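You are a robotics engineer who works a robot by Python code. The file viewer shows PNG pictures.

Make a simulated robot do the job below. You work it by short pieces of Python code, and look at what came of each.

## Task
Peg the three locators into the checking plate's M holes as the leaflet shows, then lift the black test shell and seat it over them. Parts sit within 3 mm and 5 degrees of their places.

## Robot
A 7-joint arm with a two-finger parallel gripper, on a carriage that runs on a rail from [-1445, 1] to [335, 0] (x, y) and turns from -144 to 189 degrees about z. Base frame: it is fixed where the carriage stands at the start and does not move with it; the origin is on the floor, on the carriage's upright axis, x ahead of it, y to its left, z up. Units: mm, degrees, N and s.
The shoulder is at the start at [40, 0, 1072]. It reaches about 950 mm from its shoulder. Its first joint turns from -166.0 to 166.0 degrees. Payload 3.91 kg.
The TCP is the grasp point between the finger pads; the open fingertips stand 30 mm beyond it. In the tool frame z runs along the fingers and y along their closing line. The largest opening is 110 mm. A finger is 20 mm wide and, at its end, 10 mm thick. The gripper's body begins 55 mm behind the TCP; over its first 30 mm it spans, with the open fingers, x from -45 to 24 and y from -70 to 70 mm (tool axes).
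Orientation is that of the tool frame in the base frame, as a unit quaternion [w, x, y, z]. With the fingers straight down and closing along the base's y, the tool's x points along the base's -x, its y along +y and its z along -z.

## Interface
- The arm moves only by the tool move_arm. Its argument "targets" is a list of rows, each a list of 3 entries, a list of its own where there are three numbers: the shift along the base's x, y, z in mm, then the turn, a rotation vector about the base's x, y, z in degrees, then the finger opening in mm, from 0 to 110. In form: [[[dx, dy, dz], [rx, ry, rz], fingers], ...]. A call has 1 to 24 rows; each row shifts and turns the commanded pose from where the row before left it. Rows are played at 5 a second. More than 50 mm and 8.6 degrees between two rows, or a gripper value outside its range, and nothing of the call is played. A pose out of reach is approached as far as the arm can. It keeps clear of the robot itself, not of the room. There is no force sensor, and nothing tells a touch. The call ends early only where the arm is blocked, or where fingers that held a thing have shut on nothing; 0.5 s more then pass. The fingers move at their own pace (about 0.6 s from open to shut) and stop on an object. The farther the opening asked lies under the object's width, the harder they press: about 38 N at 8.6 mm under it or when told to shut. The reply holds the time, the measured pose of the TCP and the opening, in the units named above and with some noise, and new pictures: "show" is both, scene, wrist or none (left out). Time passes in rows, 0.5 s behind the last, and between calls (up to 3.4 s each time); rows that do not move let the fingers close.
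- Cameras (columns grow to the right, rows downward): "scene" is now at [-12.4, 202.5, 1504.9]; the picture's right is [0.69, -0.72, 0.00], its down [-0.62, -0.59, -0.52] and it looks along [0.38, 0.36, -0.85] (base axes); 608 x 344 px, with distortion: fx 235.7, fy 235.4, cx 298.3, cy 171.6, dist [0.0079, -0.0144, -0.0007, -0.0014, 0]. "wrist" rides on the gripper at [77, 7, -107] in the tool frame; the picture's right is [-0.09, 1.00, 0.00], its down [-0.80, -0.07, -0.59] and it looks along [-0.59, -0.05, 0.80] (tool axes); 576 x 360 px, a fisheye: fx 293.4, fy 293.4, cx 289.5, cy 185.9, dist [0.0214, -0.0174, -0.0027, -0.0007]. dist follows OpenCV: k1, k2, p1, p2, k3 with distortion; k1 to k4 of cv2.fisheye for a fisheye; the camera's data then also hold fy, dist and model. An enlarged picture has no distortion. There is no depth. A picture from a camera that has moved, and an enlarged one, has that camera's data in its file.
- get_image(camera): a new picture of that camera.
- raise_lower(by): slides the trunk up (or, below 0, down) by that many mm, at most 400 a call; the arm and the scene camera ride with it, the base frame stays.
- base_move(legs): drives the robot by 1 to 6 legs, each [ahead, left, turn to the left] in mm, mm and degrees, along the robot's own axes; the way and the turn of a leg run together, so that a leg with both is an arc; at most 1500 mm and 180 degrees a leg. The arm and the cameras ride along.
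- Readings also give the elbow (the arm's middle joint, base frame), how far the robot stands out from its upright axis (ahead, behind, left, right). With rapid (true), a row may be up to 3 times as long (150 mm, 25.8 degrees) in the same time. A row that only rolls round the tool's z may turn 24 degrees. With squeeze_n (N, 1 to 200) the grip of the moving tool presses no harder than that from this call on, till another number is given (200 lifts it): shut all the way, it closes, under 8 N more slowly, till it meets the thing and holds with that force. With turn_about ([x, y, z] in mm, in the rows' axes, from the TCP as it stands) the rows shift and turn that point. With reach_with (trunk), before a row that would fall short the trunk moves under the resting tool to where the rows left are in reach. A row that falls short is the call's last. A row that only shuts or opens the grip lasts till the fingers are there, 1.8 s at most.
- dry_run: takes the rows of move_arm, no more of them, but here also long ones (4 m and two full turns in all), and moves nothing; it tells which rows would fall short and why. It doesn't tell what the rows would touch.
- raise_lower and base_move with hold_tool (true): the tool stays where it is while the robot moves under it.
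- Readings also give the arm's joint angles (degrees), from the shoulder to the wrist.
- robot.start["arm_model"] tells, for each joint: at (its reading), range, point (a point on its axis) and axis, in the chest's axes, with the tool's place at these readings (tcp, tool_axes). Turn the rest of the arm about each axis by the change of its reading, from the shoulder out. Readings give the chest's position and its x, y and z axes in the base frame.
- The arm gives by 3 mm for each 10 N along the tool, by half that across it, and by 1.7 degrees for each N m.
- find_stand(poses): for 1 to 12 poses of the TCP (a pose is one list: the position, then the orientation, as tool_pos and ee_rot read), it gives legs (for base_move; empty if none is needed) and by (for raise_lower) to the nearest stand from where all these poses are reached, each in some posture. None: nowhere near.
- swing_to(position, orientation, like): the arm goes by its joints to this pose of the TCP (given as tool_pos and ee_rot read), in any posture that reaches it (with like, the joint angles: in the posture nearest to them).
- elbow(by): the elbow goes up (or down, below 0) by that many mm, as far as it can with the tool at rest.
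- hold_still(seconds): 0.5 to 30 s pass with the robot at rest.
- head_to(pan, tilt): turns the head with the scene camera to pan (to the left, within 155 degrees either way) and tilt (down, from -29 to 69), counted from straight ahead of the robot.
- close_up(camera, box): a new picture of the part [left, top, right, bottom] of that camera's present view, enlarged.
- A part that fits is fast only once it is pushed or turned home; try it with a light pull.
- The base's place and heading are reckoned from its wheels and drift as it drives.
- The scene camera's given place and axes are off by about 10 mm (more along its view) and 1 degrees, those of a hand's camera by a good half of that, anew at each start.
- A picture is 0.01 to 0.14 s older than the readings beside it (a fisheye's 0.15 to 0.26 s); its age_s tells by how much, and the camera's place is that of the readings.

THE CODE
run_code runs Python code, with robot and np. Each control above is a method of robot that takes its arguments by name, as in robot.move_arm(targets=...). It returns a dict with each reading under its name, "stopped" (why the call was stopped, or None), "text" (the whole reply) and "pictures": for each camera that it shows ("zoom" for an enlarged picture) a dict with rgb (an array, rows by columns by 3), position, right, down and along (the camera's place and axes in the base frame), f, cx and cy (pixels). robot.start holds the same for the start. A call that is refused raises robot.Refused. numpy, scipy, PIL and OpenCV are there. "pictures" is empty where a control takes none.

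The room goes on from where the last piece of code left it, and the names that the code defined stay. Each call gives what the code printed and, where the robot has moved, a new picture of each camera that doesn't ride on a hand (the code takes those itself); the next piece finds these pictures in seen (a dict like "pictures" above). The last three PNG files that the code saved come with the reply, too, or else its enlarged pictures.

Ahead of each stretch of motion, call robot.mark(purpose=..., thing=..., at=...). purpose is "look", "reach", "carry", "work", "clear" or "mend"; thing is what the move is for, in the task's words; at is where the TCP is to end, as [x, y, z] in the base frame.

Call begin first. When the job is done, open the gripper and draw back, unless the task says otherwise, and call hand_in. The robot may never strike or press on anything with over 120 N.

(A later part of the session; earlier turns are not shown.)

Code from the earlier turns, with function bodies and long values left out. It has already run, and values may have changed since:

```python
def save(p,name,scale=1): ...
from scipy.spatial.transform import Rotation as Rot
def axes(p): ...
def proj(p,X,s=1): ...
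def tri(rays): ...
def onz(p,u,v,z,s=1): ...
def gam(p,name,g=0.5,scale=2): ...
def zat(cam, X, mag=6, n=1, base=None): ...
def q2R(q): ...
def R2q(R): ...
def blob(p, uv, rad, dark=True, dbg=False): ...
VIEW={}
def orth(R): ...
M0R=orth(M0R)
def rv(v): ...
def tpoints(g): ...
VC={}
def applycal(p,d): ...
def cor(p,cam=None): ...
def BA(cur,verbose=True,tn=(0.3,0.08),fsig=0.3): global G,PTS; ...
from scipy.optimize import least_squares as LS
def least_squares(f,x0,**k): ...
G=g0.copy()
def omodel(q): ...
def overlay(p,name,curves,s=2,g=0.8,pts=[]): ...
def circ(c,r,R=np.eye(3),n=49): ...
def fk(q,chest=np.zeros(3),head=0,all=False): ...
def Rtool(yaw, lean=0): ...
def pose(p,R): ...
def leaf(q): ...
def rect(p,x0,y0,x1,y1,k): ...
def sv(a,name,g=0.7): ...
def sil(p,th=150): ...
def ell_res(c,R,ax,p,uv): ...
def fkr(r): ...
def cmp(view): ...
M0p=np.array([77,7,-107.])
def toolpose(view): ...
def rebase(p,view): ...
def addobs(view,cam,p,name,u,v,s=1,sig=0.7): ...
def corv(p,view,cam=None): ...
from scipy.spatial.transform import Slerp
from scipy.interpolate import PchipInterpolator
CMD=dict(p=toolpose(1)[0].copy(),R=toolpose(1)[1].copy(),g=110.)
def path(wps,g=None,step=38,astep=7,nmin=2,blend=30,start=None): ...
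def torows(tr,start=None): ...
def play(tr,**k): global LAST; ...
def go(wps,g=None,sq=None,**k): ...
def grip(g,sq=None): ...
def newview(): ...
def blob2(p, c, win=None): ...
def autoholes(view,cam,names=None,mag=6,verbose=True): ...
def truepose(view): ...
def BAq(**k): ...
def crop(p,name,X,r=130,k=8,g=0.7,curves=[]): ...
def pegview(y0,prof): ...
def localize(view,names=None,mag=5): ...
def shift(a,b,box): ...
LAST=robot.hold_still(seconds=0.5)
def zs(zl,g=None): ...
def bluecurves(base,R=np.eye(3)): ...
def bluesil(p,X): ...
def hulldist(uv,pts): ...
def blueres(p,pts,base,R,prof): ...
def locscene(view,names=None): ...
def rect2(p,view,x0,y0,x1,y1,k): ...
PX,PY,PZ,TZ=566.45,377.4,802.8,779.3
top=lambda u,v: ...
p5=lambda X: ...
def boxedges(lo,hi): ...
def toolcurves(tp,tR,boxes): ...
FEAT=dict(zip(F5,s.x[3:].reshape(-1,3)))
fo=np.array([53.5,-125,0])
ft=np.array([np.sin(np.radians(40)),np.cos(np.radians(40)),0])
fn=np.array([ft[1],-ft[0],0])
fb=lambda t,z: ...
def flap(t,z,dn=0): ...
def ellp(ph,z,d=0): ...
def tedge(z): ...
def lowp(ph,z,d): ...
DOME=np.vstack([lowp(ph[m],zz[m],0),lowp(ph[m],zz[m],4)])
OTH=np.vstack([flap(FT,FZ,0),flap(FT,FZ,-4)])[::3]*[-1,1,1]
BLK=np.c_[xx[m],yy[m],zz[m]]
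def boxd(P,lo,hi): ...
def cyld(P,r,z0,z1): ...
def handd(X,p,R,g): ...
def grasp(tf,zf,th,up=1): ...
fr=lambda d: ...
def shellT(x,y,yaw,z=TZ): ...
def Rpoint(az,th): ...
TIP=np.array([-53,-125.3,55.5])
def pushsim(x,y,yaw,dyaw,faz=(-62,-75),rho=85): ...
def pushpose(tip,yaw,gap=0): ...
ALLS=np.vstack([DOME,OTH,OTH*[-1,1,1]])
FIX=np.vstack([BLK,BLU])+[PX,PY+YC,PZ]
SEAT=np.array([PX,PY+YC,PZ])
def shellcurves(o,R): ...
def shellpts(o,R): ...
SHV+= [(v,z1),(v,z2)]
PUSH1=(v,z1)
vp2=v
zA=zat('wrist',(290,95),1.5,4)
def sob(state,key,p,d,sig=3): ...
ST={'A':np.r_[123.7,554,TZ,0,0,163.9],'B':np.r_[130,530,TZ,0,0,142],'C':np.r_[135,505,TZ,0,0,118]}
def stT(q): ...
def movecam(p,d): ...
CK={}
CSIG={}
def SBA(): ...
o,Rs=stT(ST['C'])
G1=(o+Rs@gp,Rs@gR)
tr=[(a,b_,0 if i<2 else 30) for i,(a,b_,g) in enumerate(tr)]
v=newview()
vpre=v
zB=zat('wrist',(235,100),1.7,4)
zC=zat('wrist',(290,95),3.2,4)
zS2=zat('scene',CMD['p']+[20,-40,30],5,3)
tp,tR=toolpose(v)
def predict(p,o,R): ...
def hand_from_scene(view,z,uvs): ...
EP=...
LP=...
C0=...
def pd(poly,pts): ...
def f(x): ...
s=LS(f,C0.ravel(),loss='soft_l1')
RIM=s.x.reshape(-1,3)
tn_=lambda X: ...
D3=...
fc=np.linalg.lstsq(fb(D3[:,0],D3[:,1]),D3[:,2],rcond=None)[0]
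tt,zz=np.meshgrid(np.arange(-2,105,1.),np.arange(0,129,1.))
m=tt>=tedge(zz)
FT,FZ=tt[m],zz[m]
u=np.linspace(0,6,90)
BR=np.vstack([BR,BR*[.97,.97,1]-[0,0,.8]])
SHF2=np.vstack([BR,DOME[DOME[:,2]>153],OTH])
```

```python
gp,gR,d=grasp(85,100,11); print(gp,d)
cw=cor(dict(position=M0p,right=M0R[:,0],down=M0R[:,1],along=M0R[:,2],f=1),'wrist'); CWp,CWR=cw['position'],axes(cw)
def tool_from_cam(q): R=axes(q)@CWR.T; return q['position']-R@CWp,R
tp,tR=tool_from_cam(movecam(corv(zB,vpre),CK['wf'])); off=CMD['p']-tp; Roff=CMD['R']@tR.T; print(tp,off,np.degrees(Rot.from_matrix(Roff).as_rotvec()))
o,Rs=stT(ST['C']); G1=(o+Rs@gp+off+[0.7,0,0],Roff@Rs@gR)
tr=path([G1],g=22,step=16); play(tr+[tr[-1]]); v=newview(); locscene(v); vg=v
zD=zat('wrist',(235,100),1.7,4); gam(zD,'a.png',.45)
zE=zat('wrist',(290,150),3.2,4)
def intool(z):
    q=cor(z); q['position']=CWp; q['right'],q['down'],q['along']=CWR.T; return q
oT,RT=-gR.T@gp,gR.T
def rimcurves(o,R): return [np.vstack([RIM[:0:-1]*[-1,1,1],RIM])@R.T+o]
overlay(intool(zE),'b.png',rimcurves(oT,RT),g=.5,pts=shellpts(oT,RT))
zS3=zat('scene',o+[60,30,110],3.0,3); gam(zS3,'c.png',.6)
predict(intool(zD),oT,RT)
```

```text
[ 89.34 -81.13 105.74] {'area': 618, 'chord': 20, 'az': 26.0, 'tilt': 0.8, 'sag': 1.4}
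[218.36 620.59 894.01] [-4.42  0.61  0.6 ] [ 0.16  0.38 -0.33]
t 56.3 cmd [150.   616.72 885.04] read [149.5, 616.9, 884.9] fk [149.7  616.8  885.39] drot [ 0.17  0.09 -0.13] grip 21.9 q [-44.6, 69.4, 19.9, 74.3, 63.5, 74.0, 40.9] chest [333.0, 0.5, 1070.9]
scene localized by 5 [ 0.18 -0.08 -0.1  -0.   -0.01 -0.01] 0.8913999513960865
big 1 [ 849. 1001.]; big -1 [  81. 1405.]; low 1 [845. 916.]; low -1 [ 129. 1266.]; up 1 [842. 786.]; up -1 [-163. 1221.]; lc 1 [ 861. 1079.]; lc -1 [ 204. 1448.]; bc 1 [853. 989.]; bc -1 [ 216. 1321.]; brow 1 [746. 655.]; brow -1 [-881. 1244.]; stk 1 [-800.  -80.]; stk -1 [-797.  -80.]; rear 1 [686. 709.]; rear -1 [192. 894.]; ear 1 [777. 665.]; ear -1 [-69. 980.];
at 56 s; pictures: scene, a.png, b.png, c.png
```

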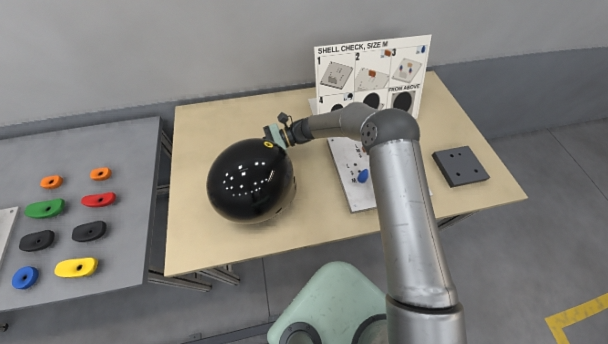

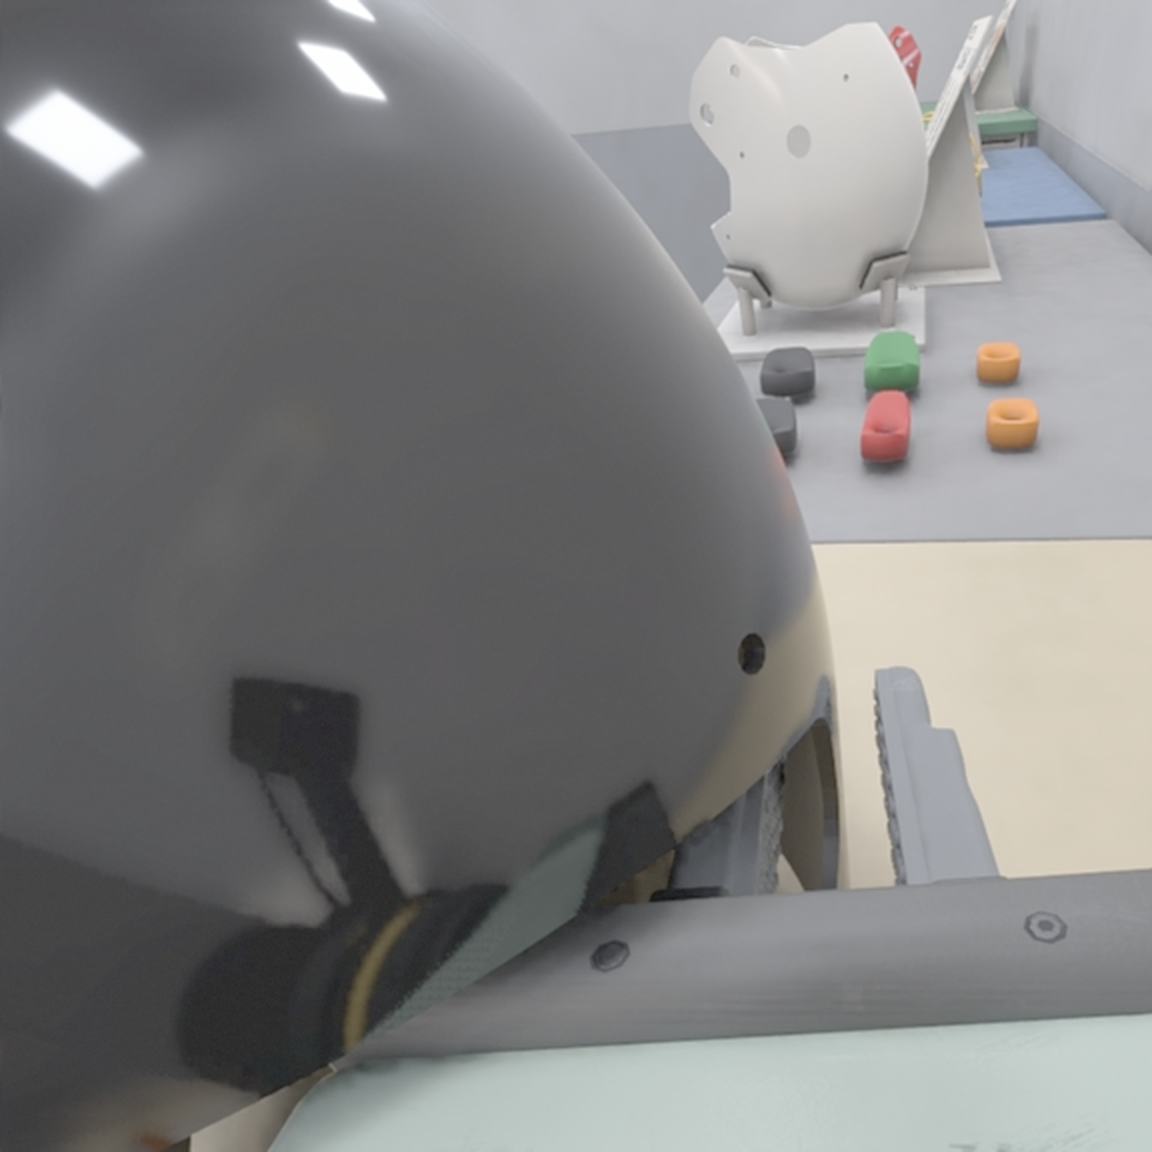

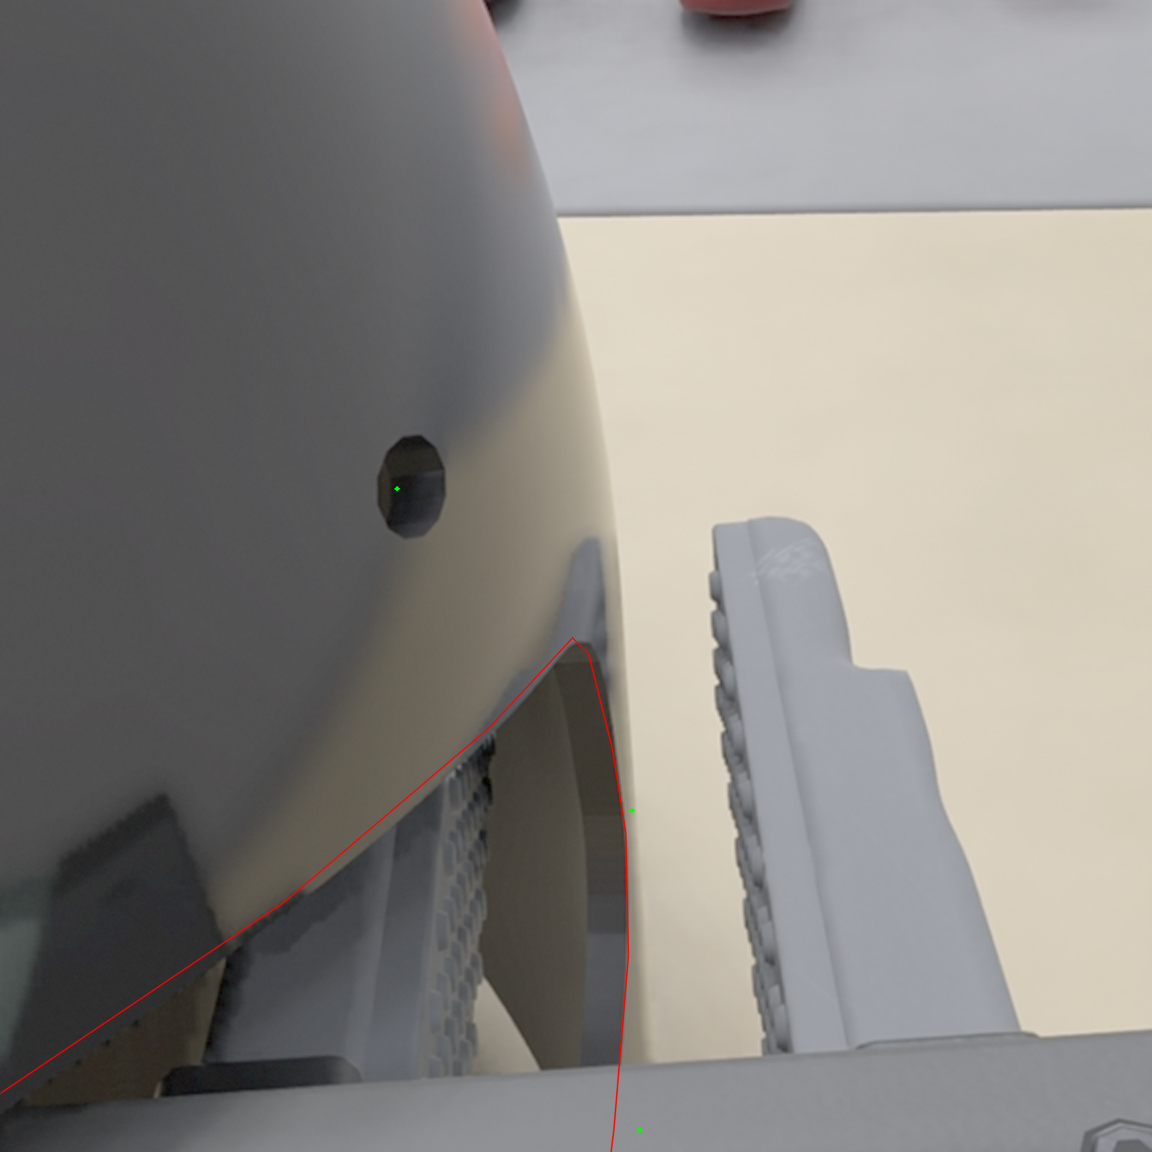

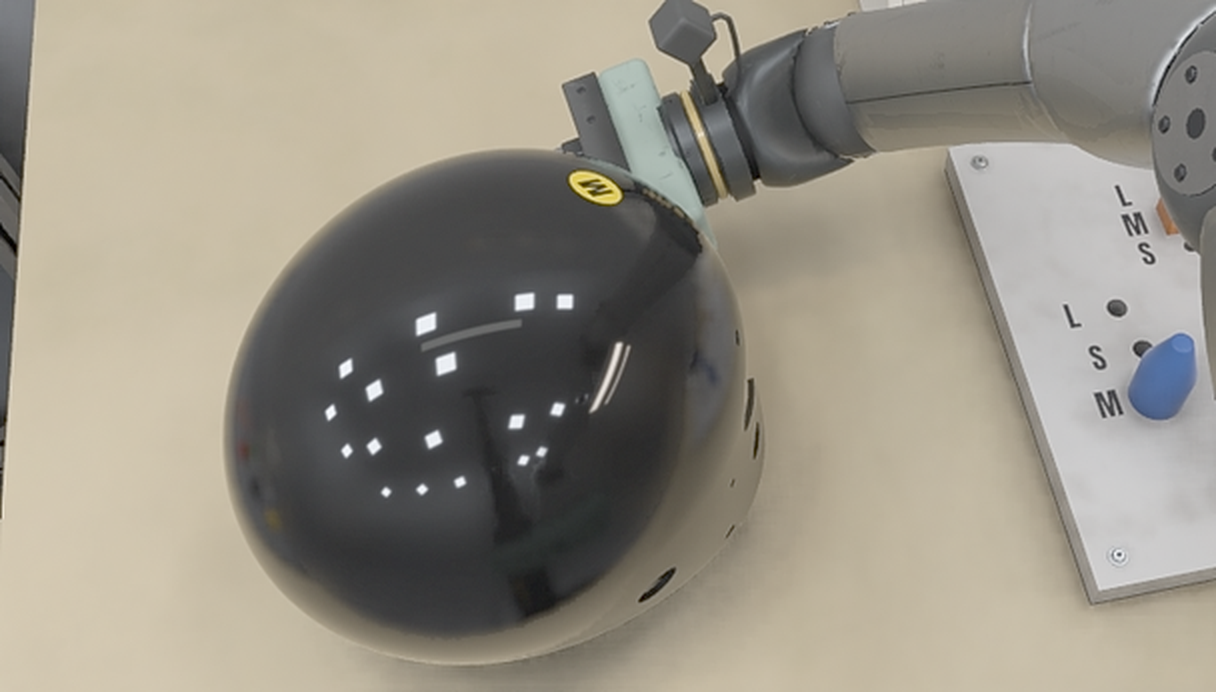

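```python
grip(0)
zE1=zat('wrist',(235,100),1.7,3)
robot.mark(purpose='carry',thing='black test shell',at=[float(x) for x in SEAT+gp])
z0=CMD['p'][2]; play(zs([z0+2,z0+6,z0+12,z0+19,z0+26,z0+30,z0+30]))
v=newview(); locscene(v); vl=v
zF=zat('wrist',(235,100),1.7,3)
overlay(intool(zE1),'a.png',rimcurves(oT,RT),g=.5,pts=shellpts(oT,RT))
overlay(intool(zF),'b.png',rimcurves(oT,RT),g=.5,pts=shellpts(oT,RT))
zS4=zat('scene',o+[60,30,140],3.0,3); overlay(corv(zS4,v),'c.png',[],g=.6,pts=[np.array([FEAT[k]*[-1,1,1] for k in('stk','ear','up','low','brow','big')])@Rs.T+o+[0,0,30]])
```

```text
t 56.9 cmd [150.   616.72 885.04] read [149.7, 617.0, 884.9] fk [149.82 616.94 885.13] drot [ 0.68  0.07 -0.1 ] grip 7.5 q [-44.6, 69.4, 19.9, 74.3, 63.5, 73.9, 40.4] chest [333.1, 0.4, 1070.9]
t 58.8 cmd [150.   616.72 915.04] read [149.9, 617.0, 915.0] fk [150.03 617.28 914.39] drot [ 0.18  0.1  -0.1 ] grip 8.1 q [-44.1, 66.1, 20.5, 76.0, 63.6, 74.2, 42.6] chest [333.0, 0.7, 1070.9]
scene localized by 6 [ 0.03 -0.1   0.36  0.    0.01 -0.02] 1.1173467394235104
at 59 s; pictures: scene, a.png, b.png, c.png
```

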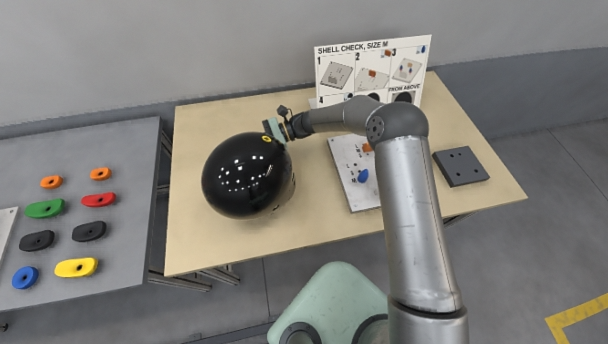

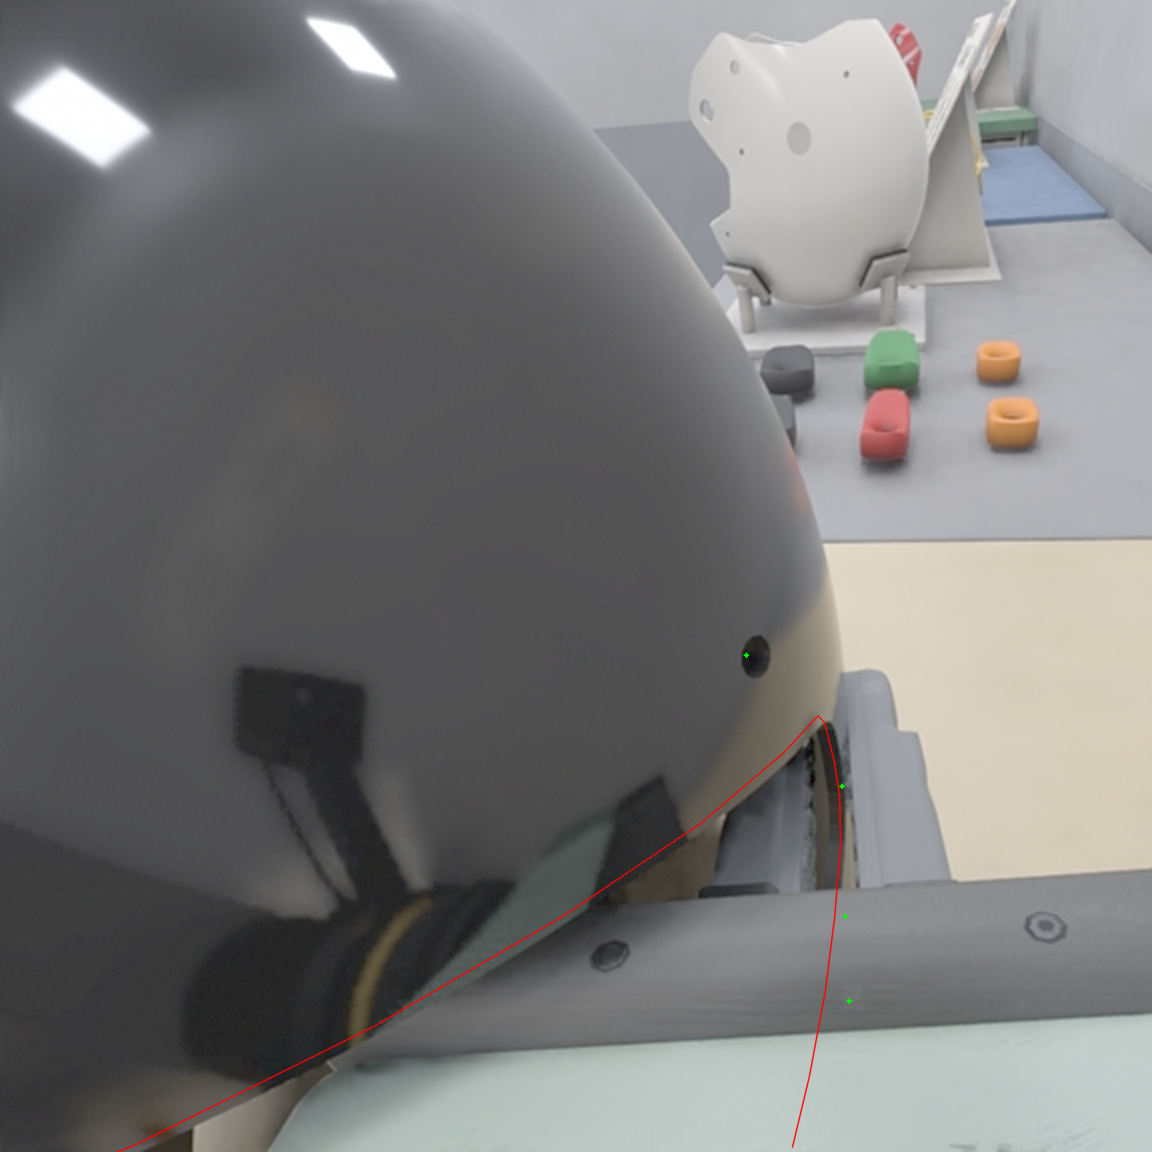

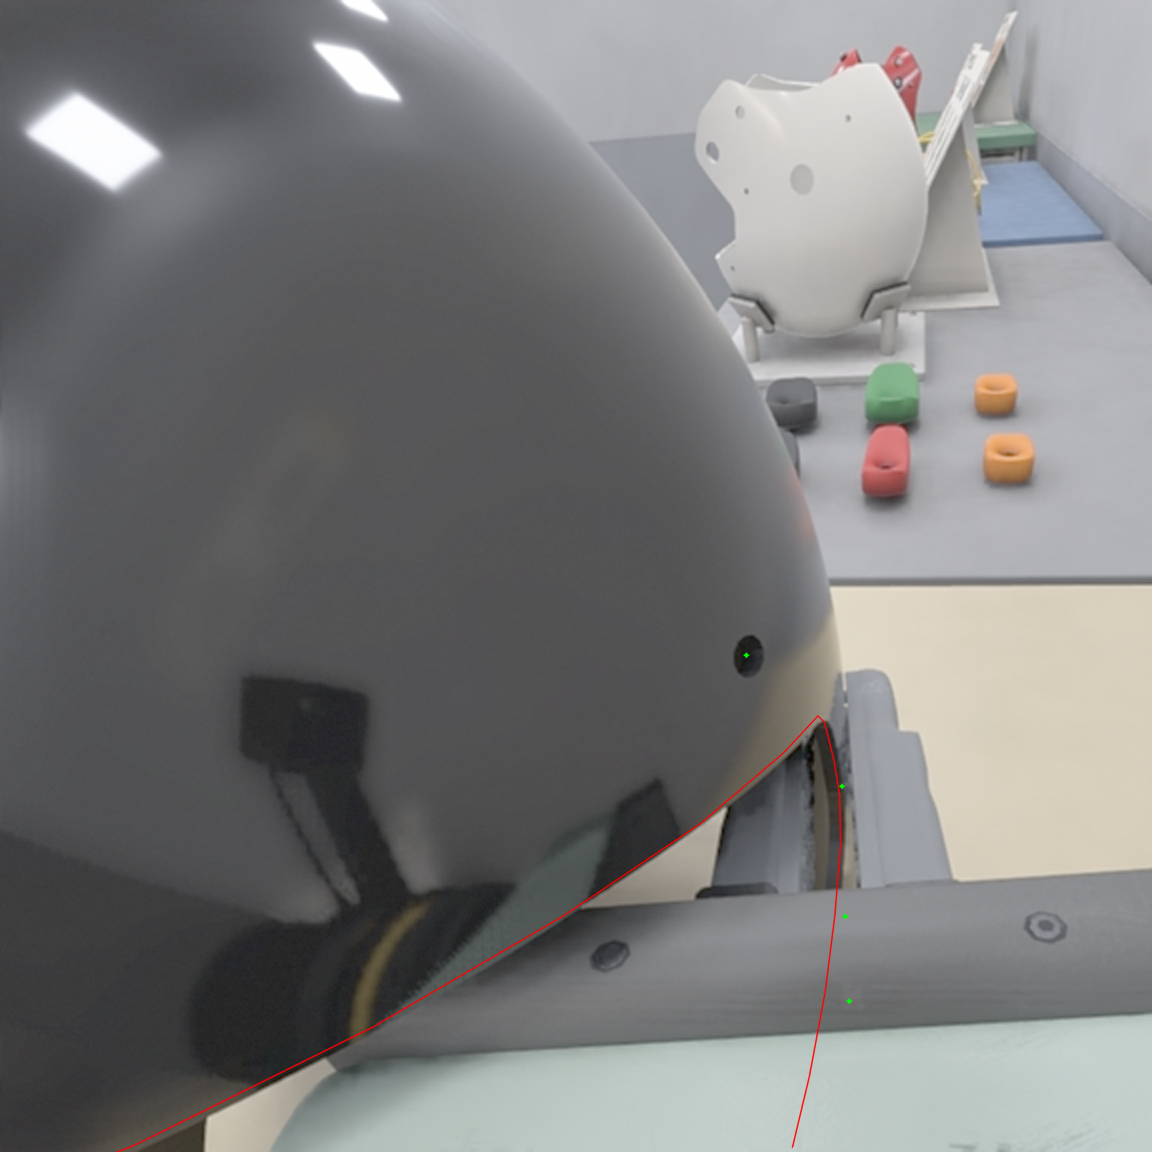

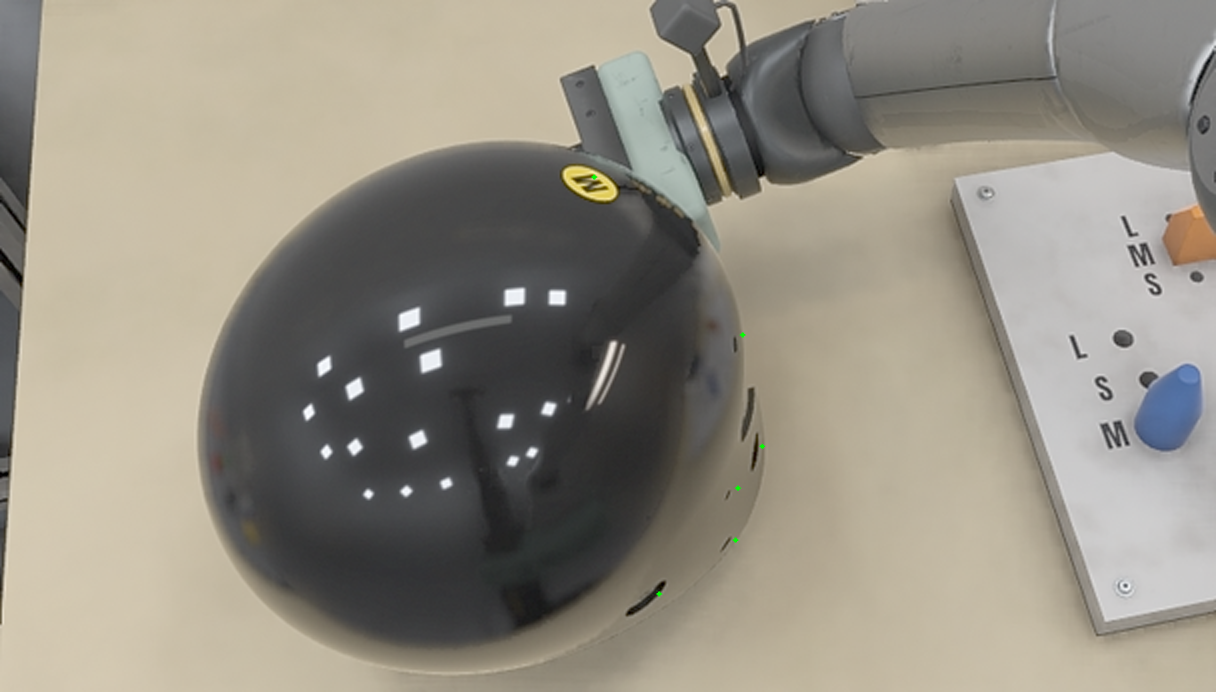

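```python
from scipy.spatial import cKDTree
ORG=np.array([[x,y,z] for x in np.linspace(-27.7,27.7,15) for y in(34,45,54) for z in np.linspace(0,49,12)])+SEAT
KD=cKDTree(np.vstack([FIX,ORG]))
c0=CMD['p']-CMD['R']@gR.T@gp; Rs0=CMD['R']@gR.T; c1=SEAT+[0,0,80]; n=24
w=np.minimum(1,np.minimum(np.arange(n)+.6,n-np.arange(n)-.6)/4.); ss=np.cumsum(w)/w.sum(); sl=Slerp([0,1],Rot.from_matrix([Rs0,np.eye(3)]))
zf_=PchipInterpolator([0,.12,.4,.75,1],[c0[2],c0[2]+42,897,897,c1[2]])
tr=[];cl=[]
for s_ in ss:
    c=c0+(c1-c0)*s_; c[2]=zf_(s_); R=sl([min(s_,1)]).as_matrix()[0]; tr.append((c+R@gp,R@gR,0)); cl.append((round(KD.query(ALLS[ALLS[:,2]<70]@R.T+c)[0].min()),round(min(handd(FIX,*tr[-1][:2],8).values()))))
print(cl); rows=torows(tr); print(max(np.linalg.norm(r_[0]) for r_ in rows),max(np.linalg.norm(r_[1]) for r_ in rows))
t=robot.dry_run(targets=rows)['text']; print(t)
if t.startswith('every') and min(min(c) for c in cl)>12:
    play(tr); v=newview(); locscene(v); vh=v; save(VIEW[v]['w'],'a.png',2)
    zG=zat('wrist',(235,100),1.7,3); overlay(intool(zG),'b.png',rimcurves(oT,RT),g=.5,pts=shellpts(oT,RT))
    zS5=zat('scene',SEAT+[0,-50,150],2.4,3); overlay(corv(zS5,v),'c.png',rimcurves(c1,np.eye(3)),g=.6,pts=[np.array([FEAT[k]*[-1,1,1] for k in('stk','ear','up','low','brow','big')]+[FEAT['brow']])+c1])
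```

```text
[(211, 163), (203, 153), (191, 140), (177, 126), (163, 119), (151, 117), (142, 117), (136, 114), (128, 111), (109, 106), (91, 101), (78, 94), (70, 90), (61, 87), (56, 85), (60, 83), (63, 83), (54, 82), (39, 80), (29, 76), (25, 73), (24, 71), (24, 70), (25, 69)]
35.71949777017093 6.161928157874142
every row is in reach
t 65.6 cmd [655.79 470.31 988.54] read [656.0, 470.3, 987.1] fk [655.84 470.81 987.92] drot [-0.27  0.26  0.4 ] grip 8.2 q [47.7, 89.1, 81.1, 137.8, 3.3, -60.4, 90.5] chest [333.0, 1.0, 1073.6]
scene localized by 4 [ 0.05 -0.01  0.2  -0.   -0.01 -0.01] 0.4546951946819415
at 66 s; pictures: scene, a.png, b.png, c.png
```

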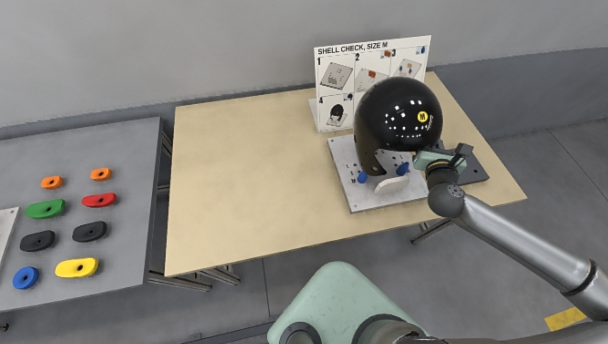

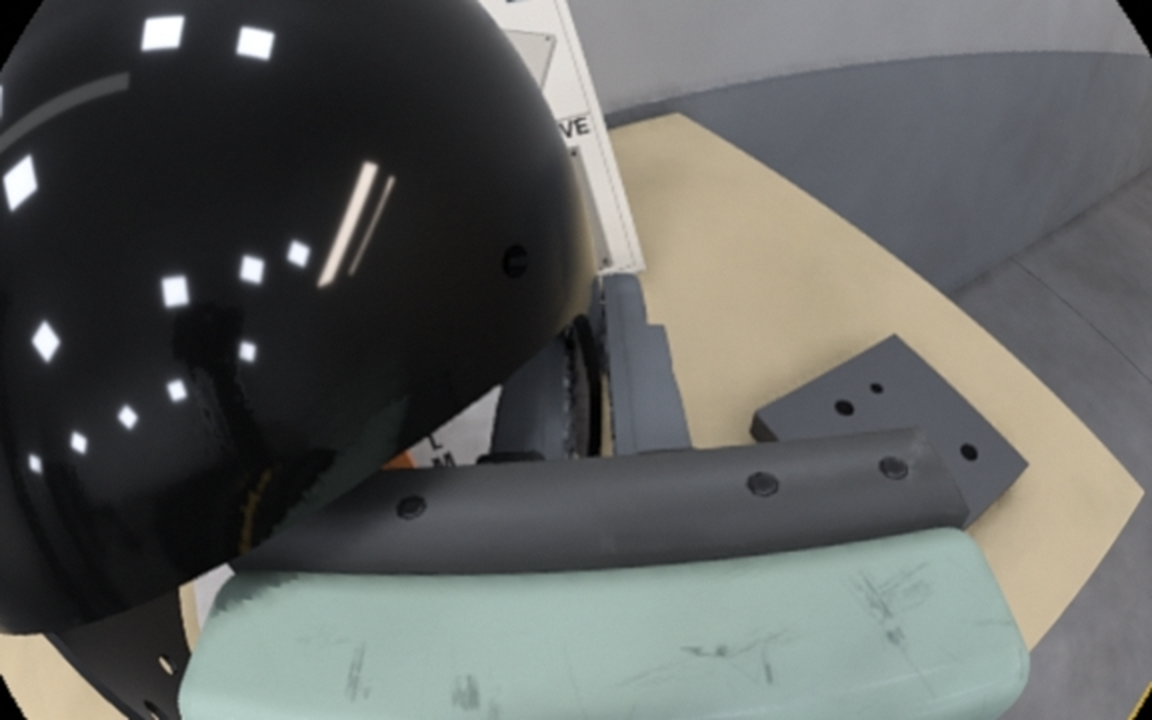

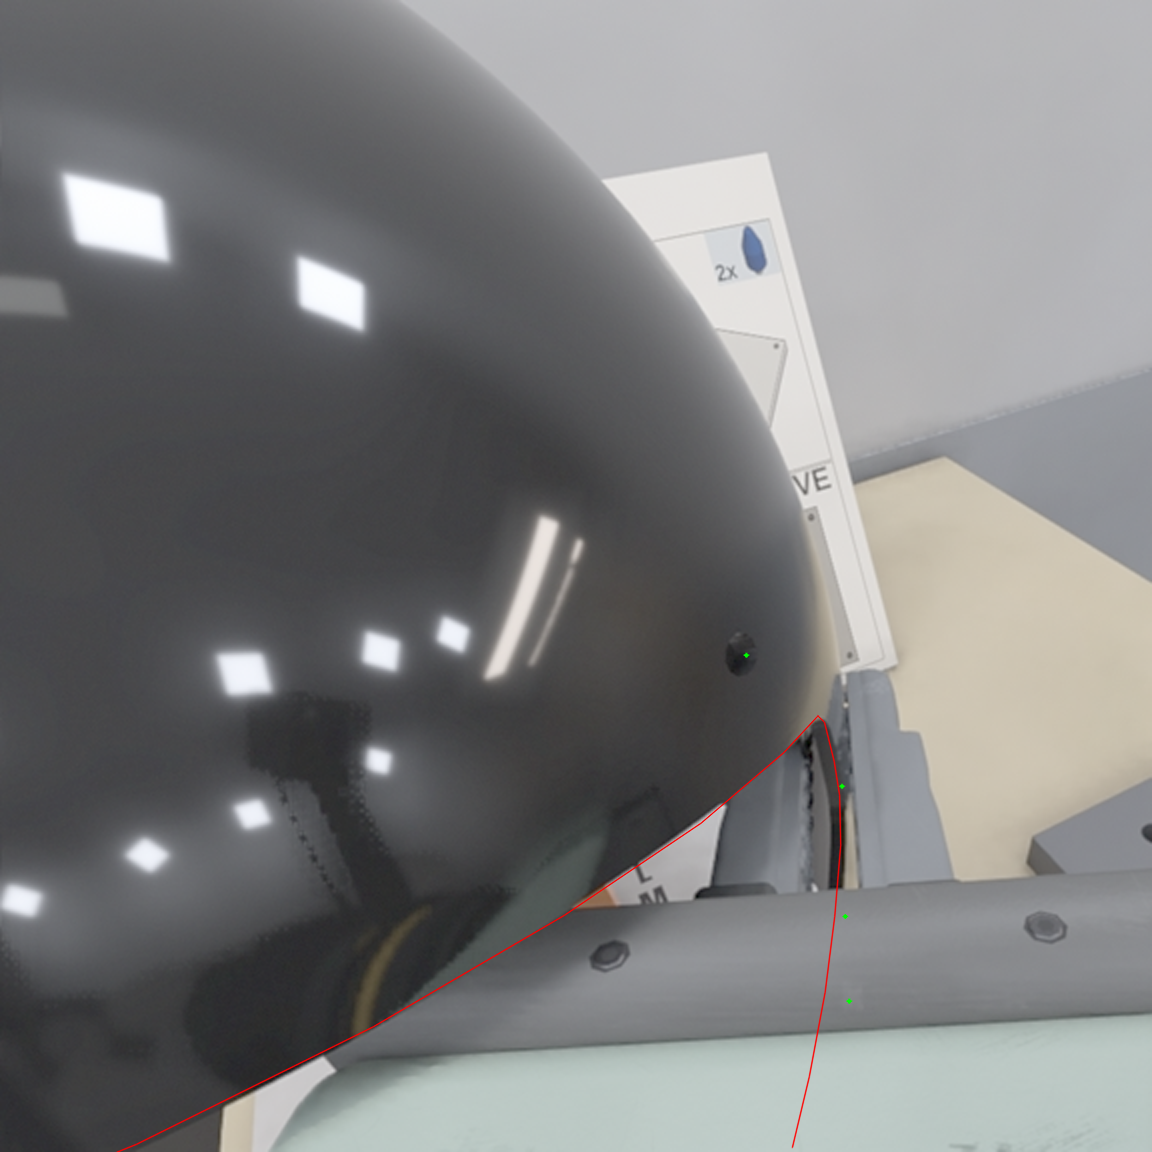

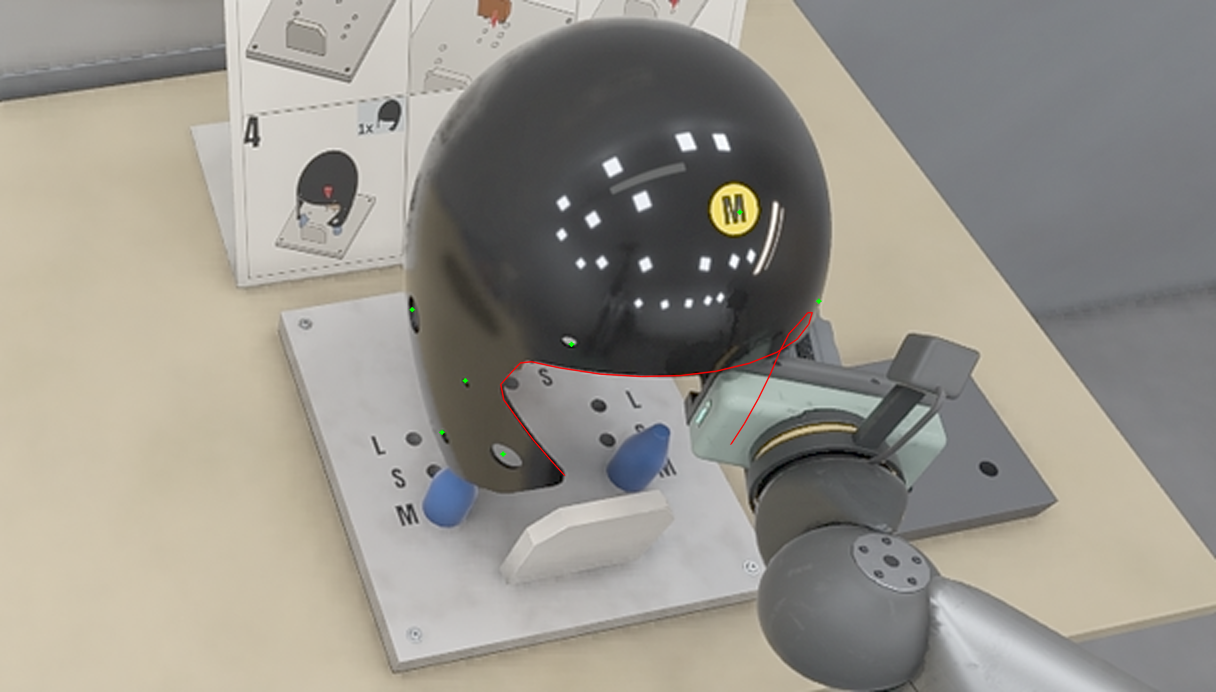

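```python
print(LAST['elbow'])
tp,tR=localize(v,['h2','h3','h4'])
zS6=zat('scene',c1+[0,-95,120],4.3,4); gam(zS6,'a.png',.55); predict(corv(zS6,v),c1,np.eye(3))
print(proj(corv(zS6,v),np.array([tpoints(G)[k] for k in('T_sLo','T_sLi','T_sRi','T_sRo')])@tR.T+tp,2))
zH=zat('wrist',(60,320),6,4); gam(zH,'b.png',.45); predict(corv(zH,v),c1,np.eye(3))
```

```text
[745.4, -26.1, 1074.1]
localized by ['h2', 'h3', 'h4'] [655.98 468.04 987.29] [   3.54   78.46 -112.15] minus cmd [ 0.19 -2.27 -1.25] res 1.2625805277051563
big 1 [748. 439.]; big -1 [311. 519.]; low 1 [708. 388.]; low -1 [200. 480.]; up 1 [796. 290.]; up -1 [242. 387.]; lc 1 [715. 503.]; lc -1 [301. 580.]; bc 1 [682. 452.]; bc -1 [208. 539.]; brow 1 [879. 244.]; brow -1 [434. 321.]; stk 1 [737.  83.]; stk -1 [737.  83.]; rear 1 [569. 152.]; rear -1 [146. 222.]; ear 1 [729. 162.]; ear -1 [147. 259.]; 
[[ 732.11  349.36]
 [ 803.98  362.58]
 [ 981.3   395.2 ]
 [1055.28  408.81]]
big 1 [1398.  -37.]; big -1 [700. 324.]; low 1 [1396. -113.]; low -1 [744. 201.]; up 1 [1392. -233.]; up -1 [479. 157.]; lc 1 [1410.   35.]; lc -1 [812. 364.]; bc 1 [1404.  -47.]; bc -1 [823. 251.]; brow 1 [1298. -356.]; brow -1 [-169.  168.]; stk 1 [ -125. -1035.]; stk -1 [ -123. -1035.]; rear 1 [1252. -303.]; rear -1 [ 800. -135.]; ear 1 [1335. -344.]; ear -1 [563. -59.];
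at 66 s; pictures: a.png, b.png
```

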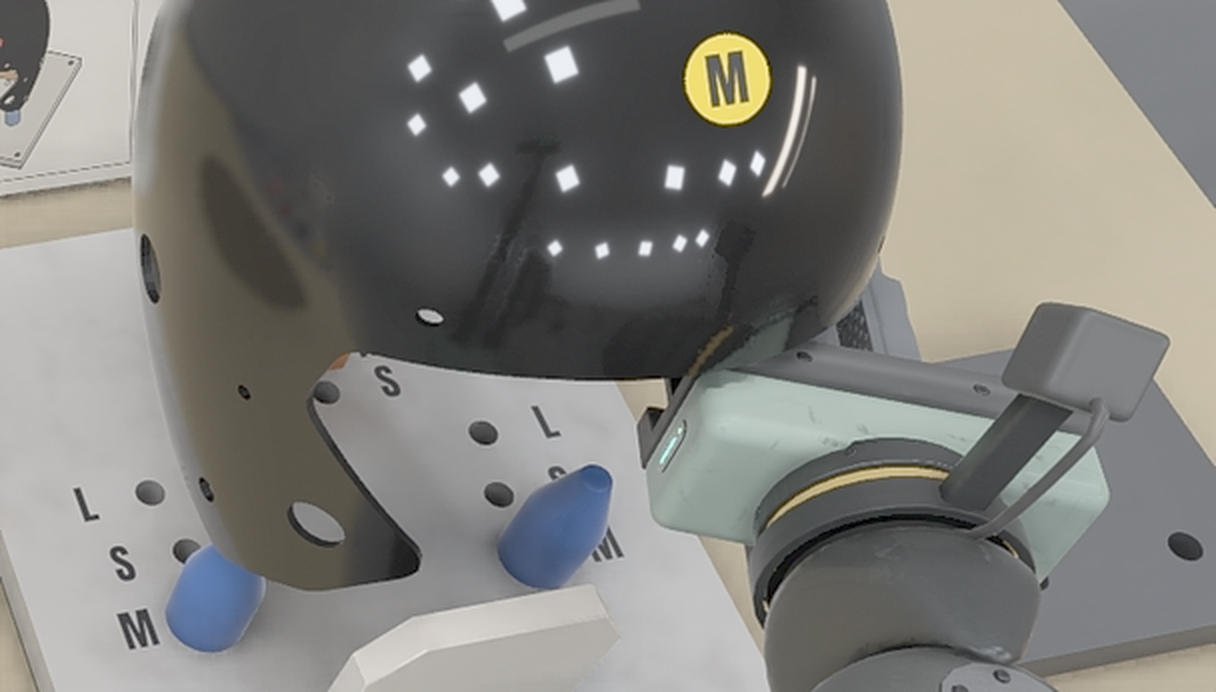

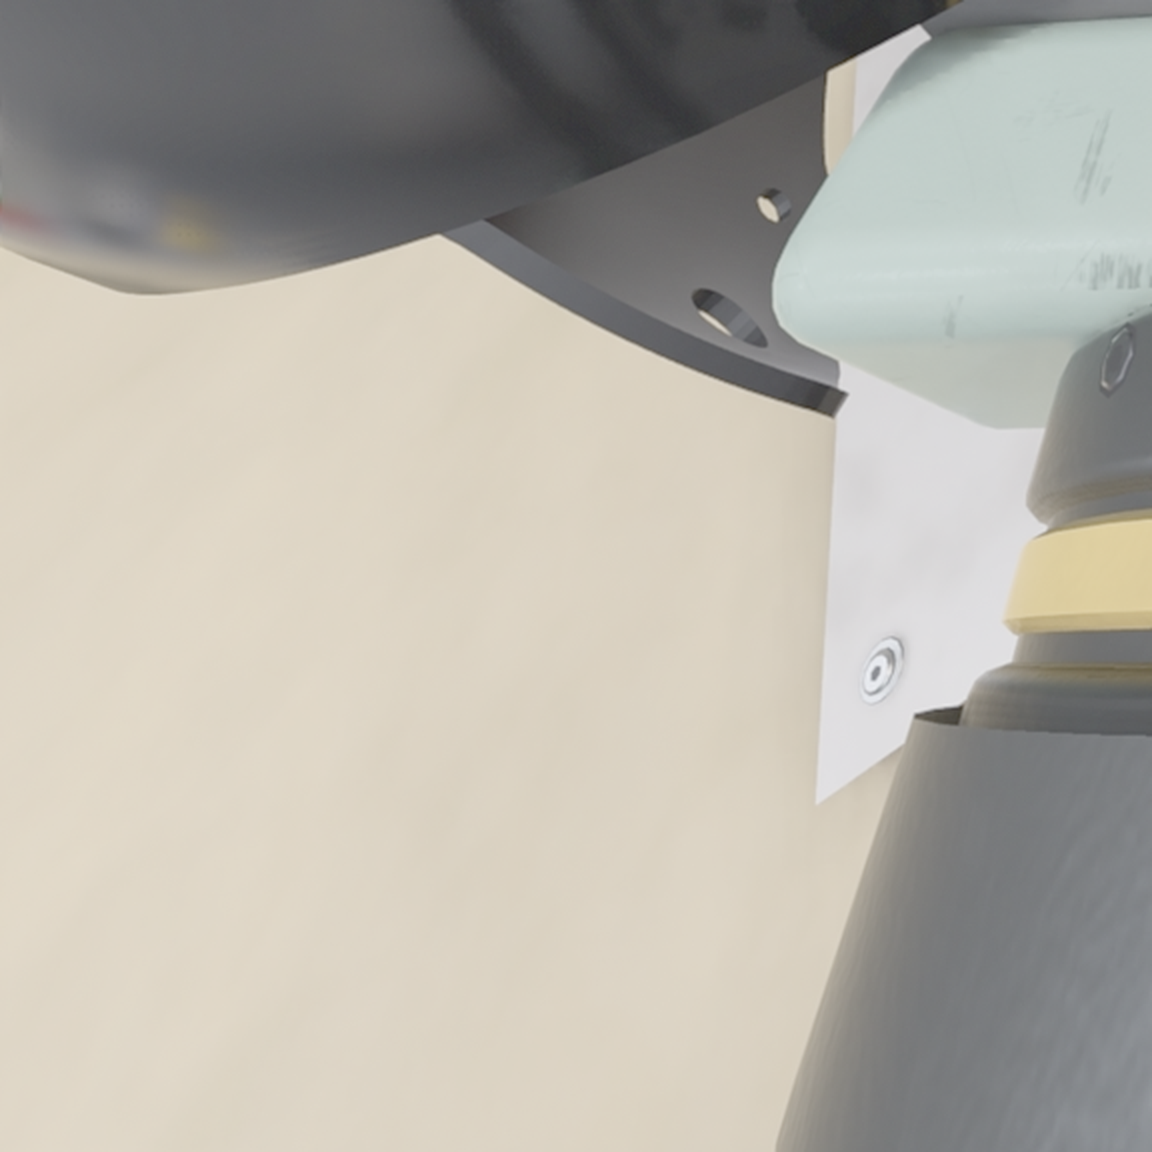

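```python
def shellfit(view,zs_,sd,wl,screws,c,hs=(1.2,.25)):
    tp,tR=truepose(view); ps=corv(zs_,view); T=tpoints(G)
    def f(q):
        o,R=q[:3],rv(q[3:6]); hp,hR=tp+q[6:9],rv(q[9:])@tR; out=[]
        for (n,side),uv in sd.items(): out.append((proj(ps,o+R@(FEAT[n]*[side,1,1]),2)[0]-uv)/(2 if n=='ear' else 1))
        for z,d in wl:
            for (n,side),uv in d.items(): out.append((proj(intool(z),hR.T@(o+R@(FEAT[n]*[side,1,1])-hp),2)[0]-uv)/(3 if n=='brow' else 5))
        for k,uv in screws.items(): out.append((proj(ps,hp+hR@T[k],2)[0]-uv)/1.)
        out.append(q[6:]/([hs[0]]*3+[hs[1]]*3)); return np.concatenate(out)
    s=LS(f,np.r_[c,np.zeros(9)]); sd_=np.sqrt(np.diag(np.linalg.inv(s.jac.T@s.jac))); print('shell-seat',s.x[:3]-SEAT,'rot',s.x[3:6],'+-',sd_[:6],'hand',s.x[6:],'res',s.fun.round(1))
    return s.x[:3],rv(s.x[3:6]),tp+s.x[6:9],rv(s.x[9:])@tR
so,sR,hp,hR=shellfit(v,zS6,{('stk',1):(727,79),('brow',-1):(429,316.5),('up',-1):(244,391.5),('low',-1):(206,489),('big',-1):(316,524),('ear',-1):(150,268),('brow',1):(881,246)},
 [(zG,{('brow',1):(741,654)}),(zH,{('low',-1):(767,209),('big',-1):(716,331)})],{'T_sLi':(805,356),'T_sRi':(981,388)},c1)
for n,X in {'bcL':FEAT['bc']*[-1,1,1],'bcR':FEAT['bc'],'rear':np.array([0,64,0.]),'tipL':TIP,'tipR':TIP*[-1,1,1]}.items(): print(n,so+sR@X-(c1+X))
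def seatcmd(h,so=so,sR=sR,hp=hp):
    g=sR.T@(hp-so); return SEAT+[0,0,h]+g+(CMD['p']-hp),sR.T@CMD['R']
print(seatcmd(40)[0],CMD['p'], 'in shell',sR.T@(hp-so),gp)
print('hand-block at seat',fr(handd(BLK,sR.T@(hp-so),sR.T@hR,14)),'brow',fr(handd(SHF2,sR.T@(hp-so),sR.T@hR,14)))
```

```text
shell-seat [ 4.3  -5.23 75.17] rot [-2.27 -0.69 -1.28] +- [0.52 0.54 0.74 0.16 0.13 0.17] hand [ 0.25  1.55  0.67 -0.18  0.11  0.16] res [ 0.1 -1.   0.   1.3  0.6 -0.4  0.9 -0.3 -1.7  0.4  1.  -0.2 -0.3 -0.7  0.1  0.9 -0.1  0.2  0.1  0.5 -0.7  0.5  0.6  0.7  0.2  1.3  0.6 -0.7  0.4
  0.6]
bcL [ 2.63 -3.09 -3.01]
bcR [ 2.57 -7.2  -0.67]
rear [ 5.75 -5.3  -7.36]
tipL [ 0.84 -1.72 -0.59]
tipR [ 0.81 -4.06  0.74]
[654.53 473.21 949.22] [655.79 470.31 988.54] in shell [ 88.52 -78.95 105.84] [ 89.34 -81.13 105.74]
hand-block at seat {'body': 9.3, 'brk': 3.6} brow {'fing': 10.9, 'body': 6.1}
at 66 s; pictures: none, as the robot has not moved
```

```python
oC,RC=stT(ST['C']); q=movecam(corv(zB,vpre),CK['wf'])
print([ (RC.T@(onz(q,*uv,TZ+.5,2)-oC)).round(1).tolist() for uv in [(650,699),(600,699),(560,703),(510,720),(460,755),(420,785)]])
p1_,R1_=seatcmd(70); p2_,R2_=seatcmd(38)
tr=path([(p1_,R1_),(p2_,R2_)],g=0,step=9,astep=1.2,blend=3)
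p3_,_=seatcmd(-2); print(robot.dry_run(targets=torows(tr+[(p3_,R2_,0)]))['text'])
play(tr+[tr[-1]]); v=newview(); locscene(v); tp,tR=localize(v,['h1','h2','h3','h4']); locscene(v); print(LAST['elbow'])
c2=SEAT+[0,0,38]
zS7=zat('scene',c2+[0,-95,110],4.0,4); gam(zS7,'a.png',.55); predict(corv(zS7,v),c2,np.eye(3))
print(proj(corv(zS7,v),np.array([tpoints(G)[k] for k in('T_sLo','T_sLi','T_sRi','T_sRo')])@tR.T+tp,2))
zH2=zat('wrist',(60,320),6,4); gam(zH2,'b.png',.45)
zG2=zat('wrist',(235,100),1.7,3); gam(zG2,'c.png',.45)
```

```text
[[51.9, 46.7, 0.6], [30.4, 59.5, 0.6], [12.3, 66.9, 0.5], [-12.0, 67.1, 0.5], [-37.3, 54.7, 0.5], [-56.1, 44.3, 0.6]]
every row is in reach
t 67.7 cmd [654.53 473.21 947.22] read [655.1, 474.1, 947.5] fk [653.83 473.95 946.27] drot [0.19 0.25 0.09] grip 8.2 q [48.2, 96.3, 75.5, 135.9, -7.4, -58.2, 91.8] chest [333.0, 1.0, 1073.6]
scene localized by 3 [ 0.06 -0.    0.19 -0.   -0.01 -0.01] 0.5664747085598758
localized by ['h2', 'h3', 'h4'] [656.6  472.47 945.96] [  -6.51   80.81 -121.21] minus cmd [ 2.07 -0.74 -1.26] res 1.0498157546766866
scene localized by 3 [ 0.06 -0.    0.2  -0.   -0.01 -0.01] 0.556933479604614
[742.0, -29.0, 1023.4]
big 1 [747. 406.]; big -1 [359. 478.]; low 1 [714. 358.]; low -1 [263. 440.]; up 1 [788. 275.]; up -1 [298. 363.]; lc 1 [718. 461.]; lc -1 [351. 531.]; bc 1 [691. 413.]; bc -1 [270. 492.]; brow 1 [855. 243.]; brow -1 [462. 313.]; stk 1 [724. 110.]; stk -1 [724. 110.]; rear 1 [593. 145.]; rear -1 [215. 209.]; ear 1 [731. 158.]; ear -1 [215. 246.]; 
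[[ 726.34  331.26]
 [ 788.17  343.4 ]
 [ 940.03  373.21]
 [1003.09  385.59]]
at 68 s; pictures: scene, a.png, b.png, c.png
```

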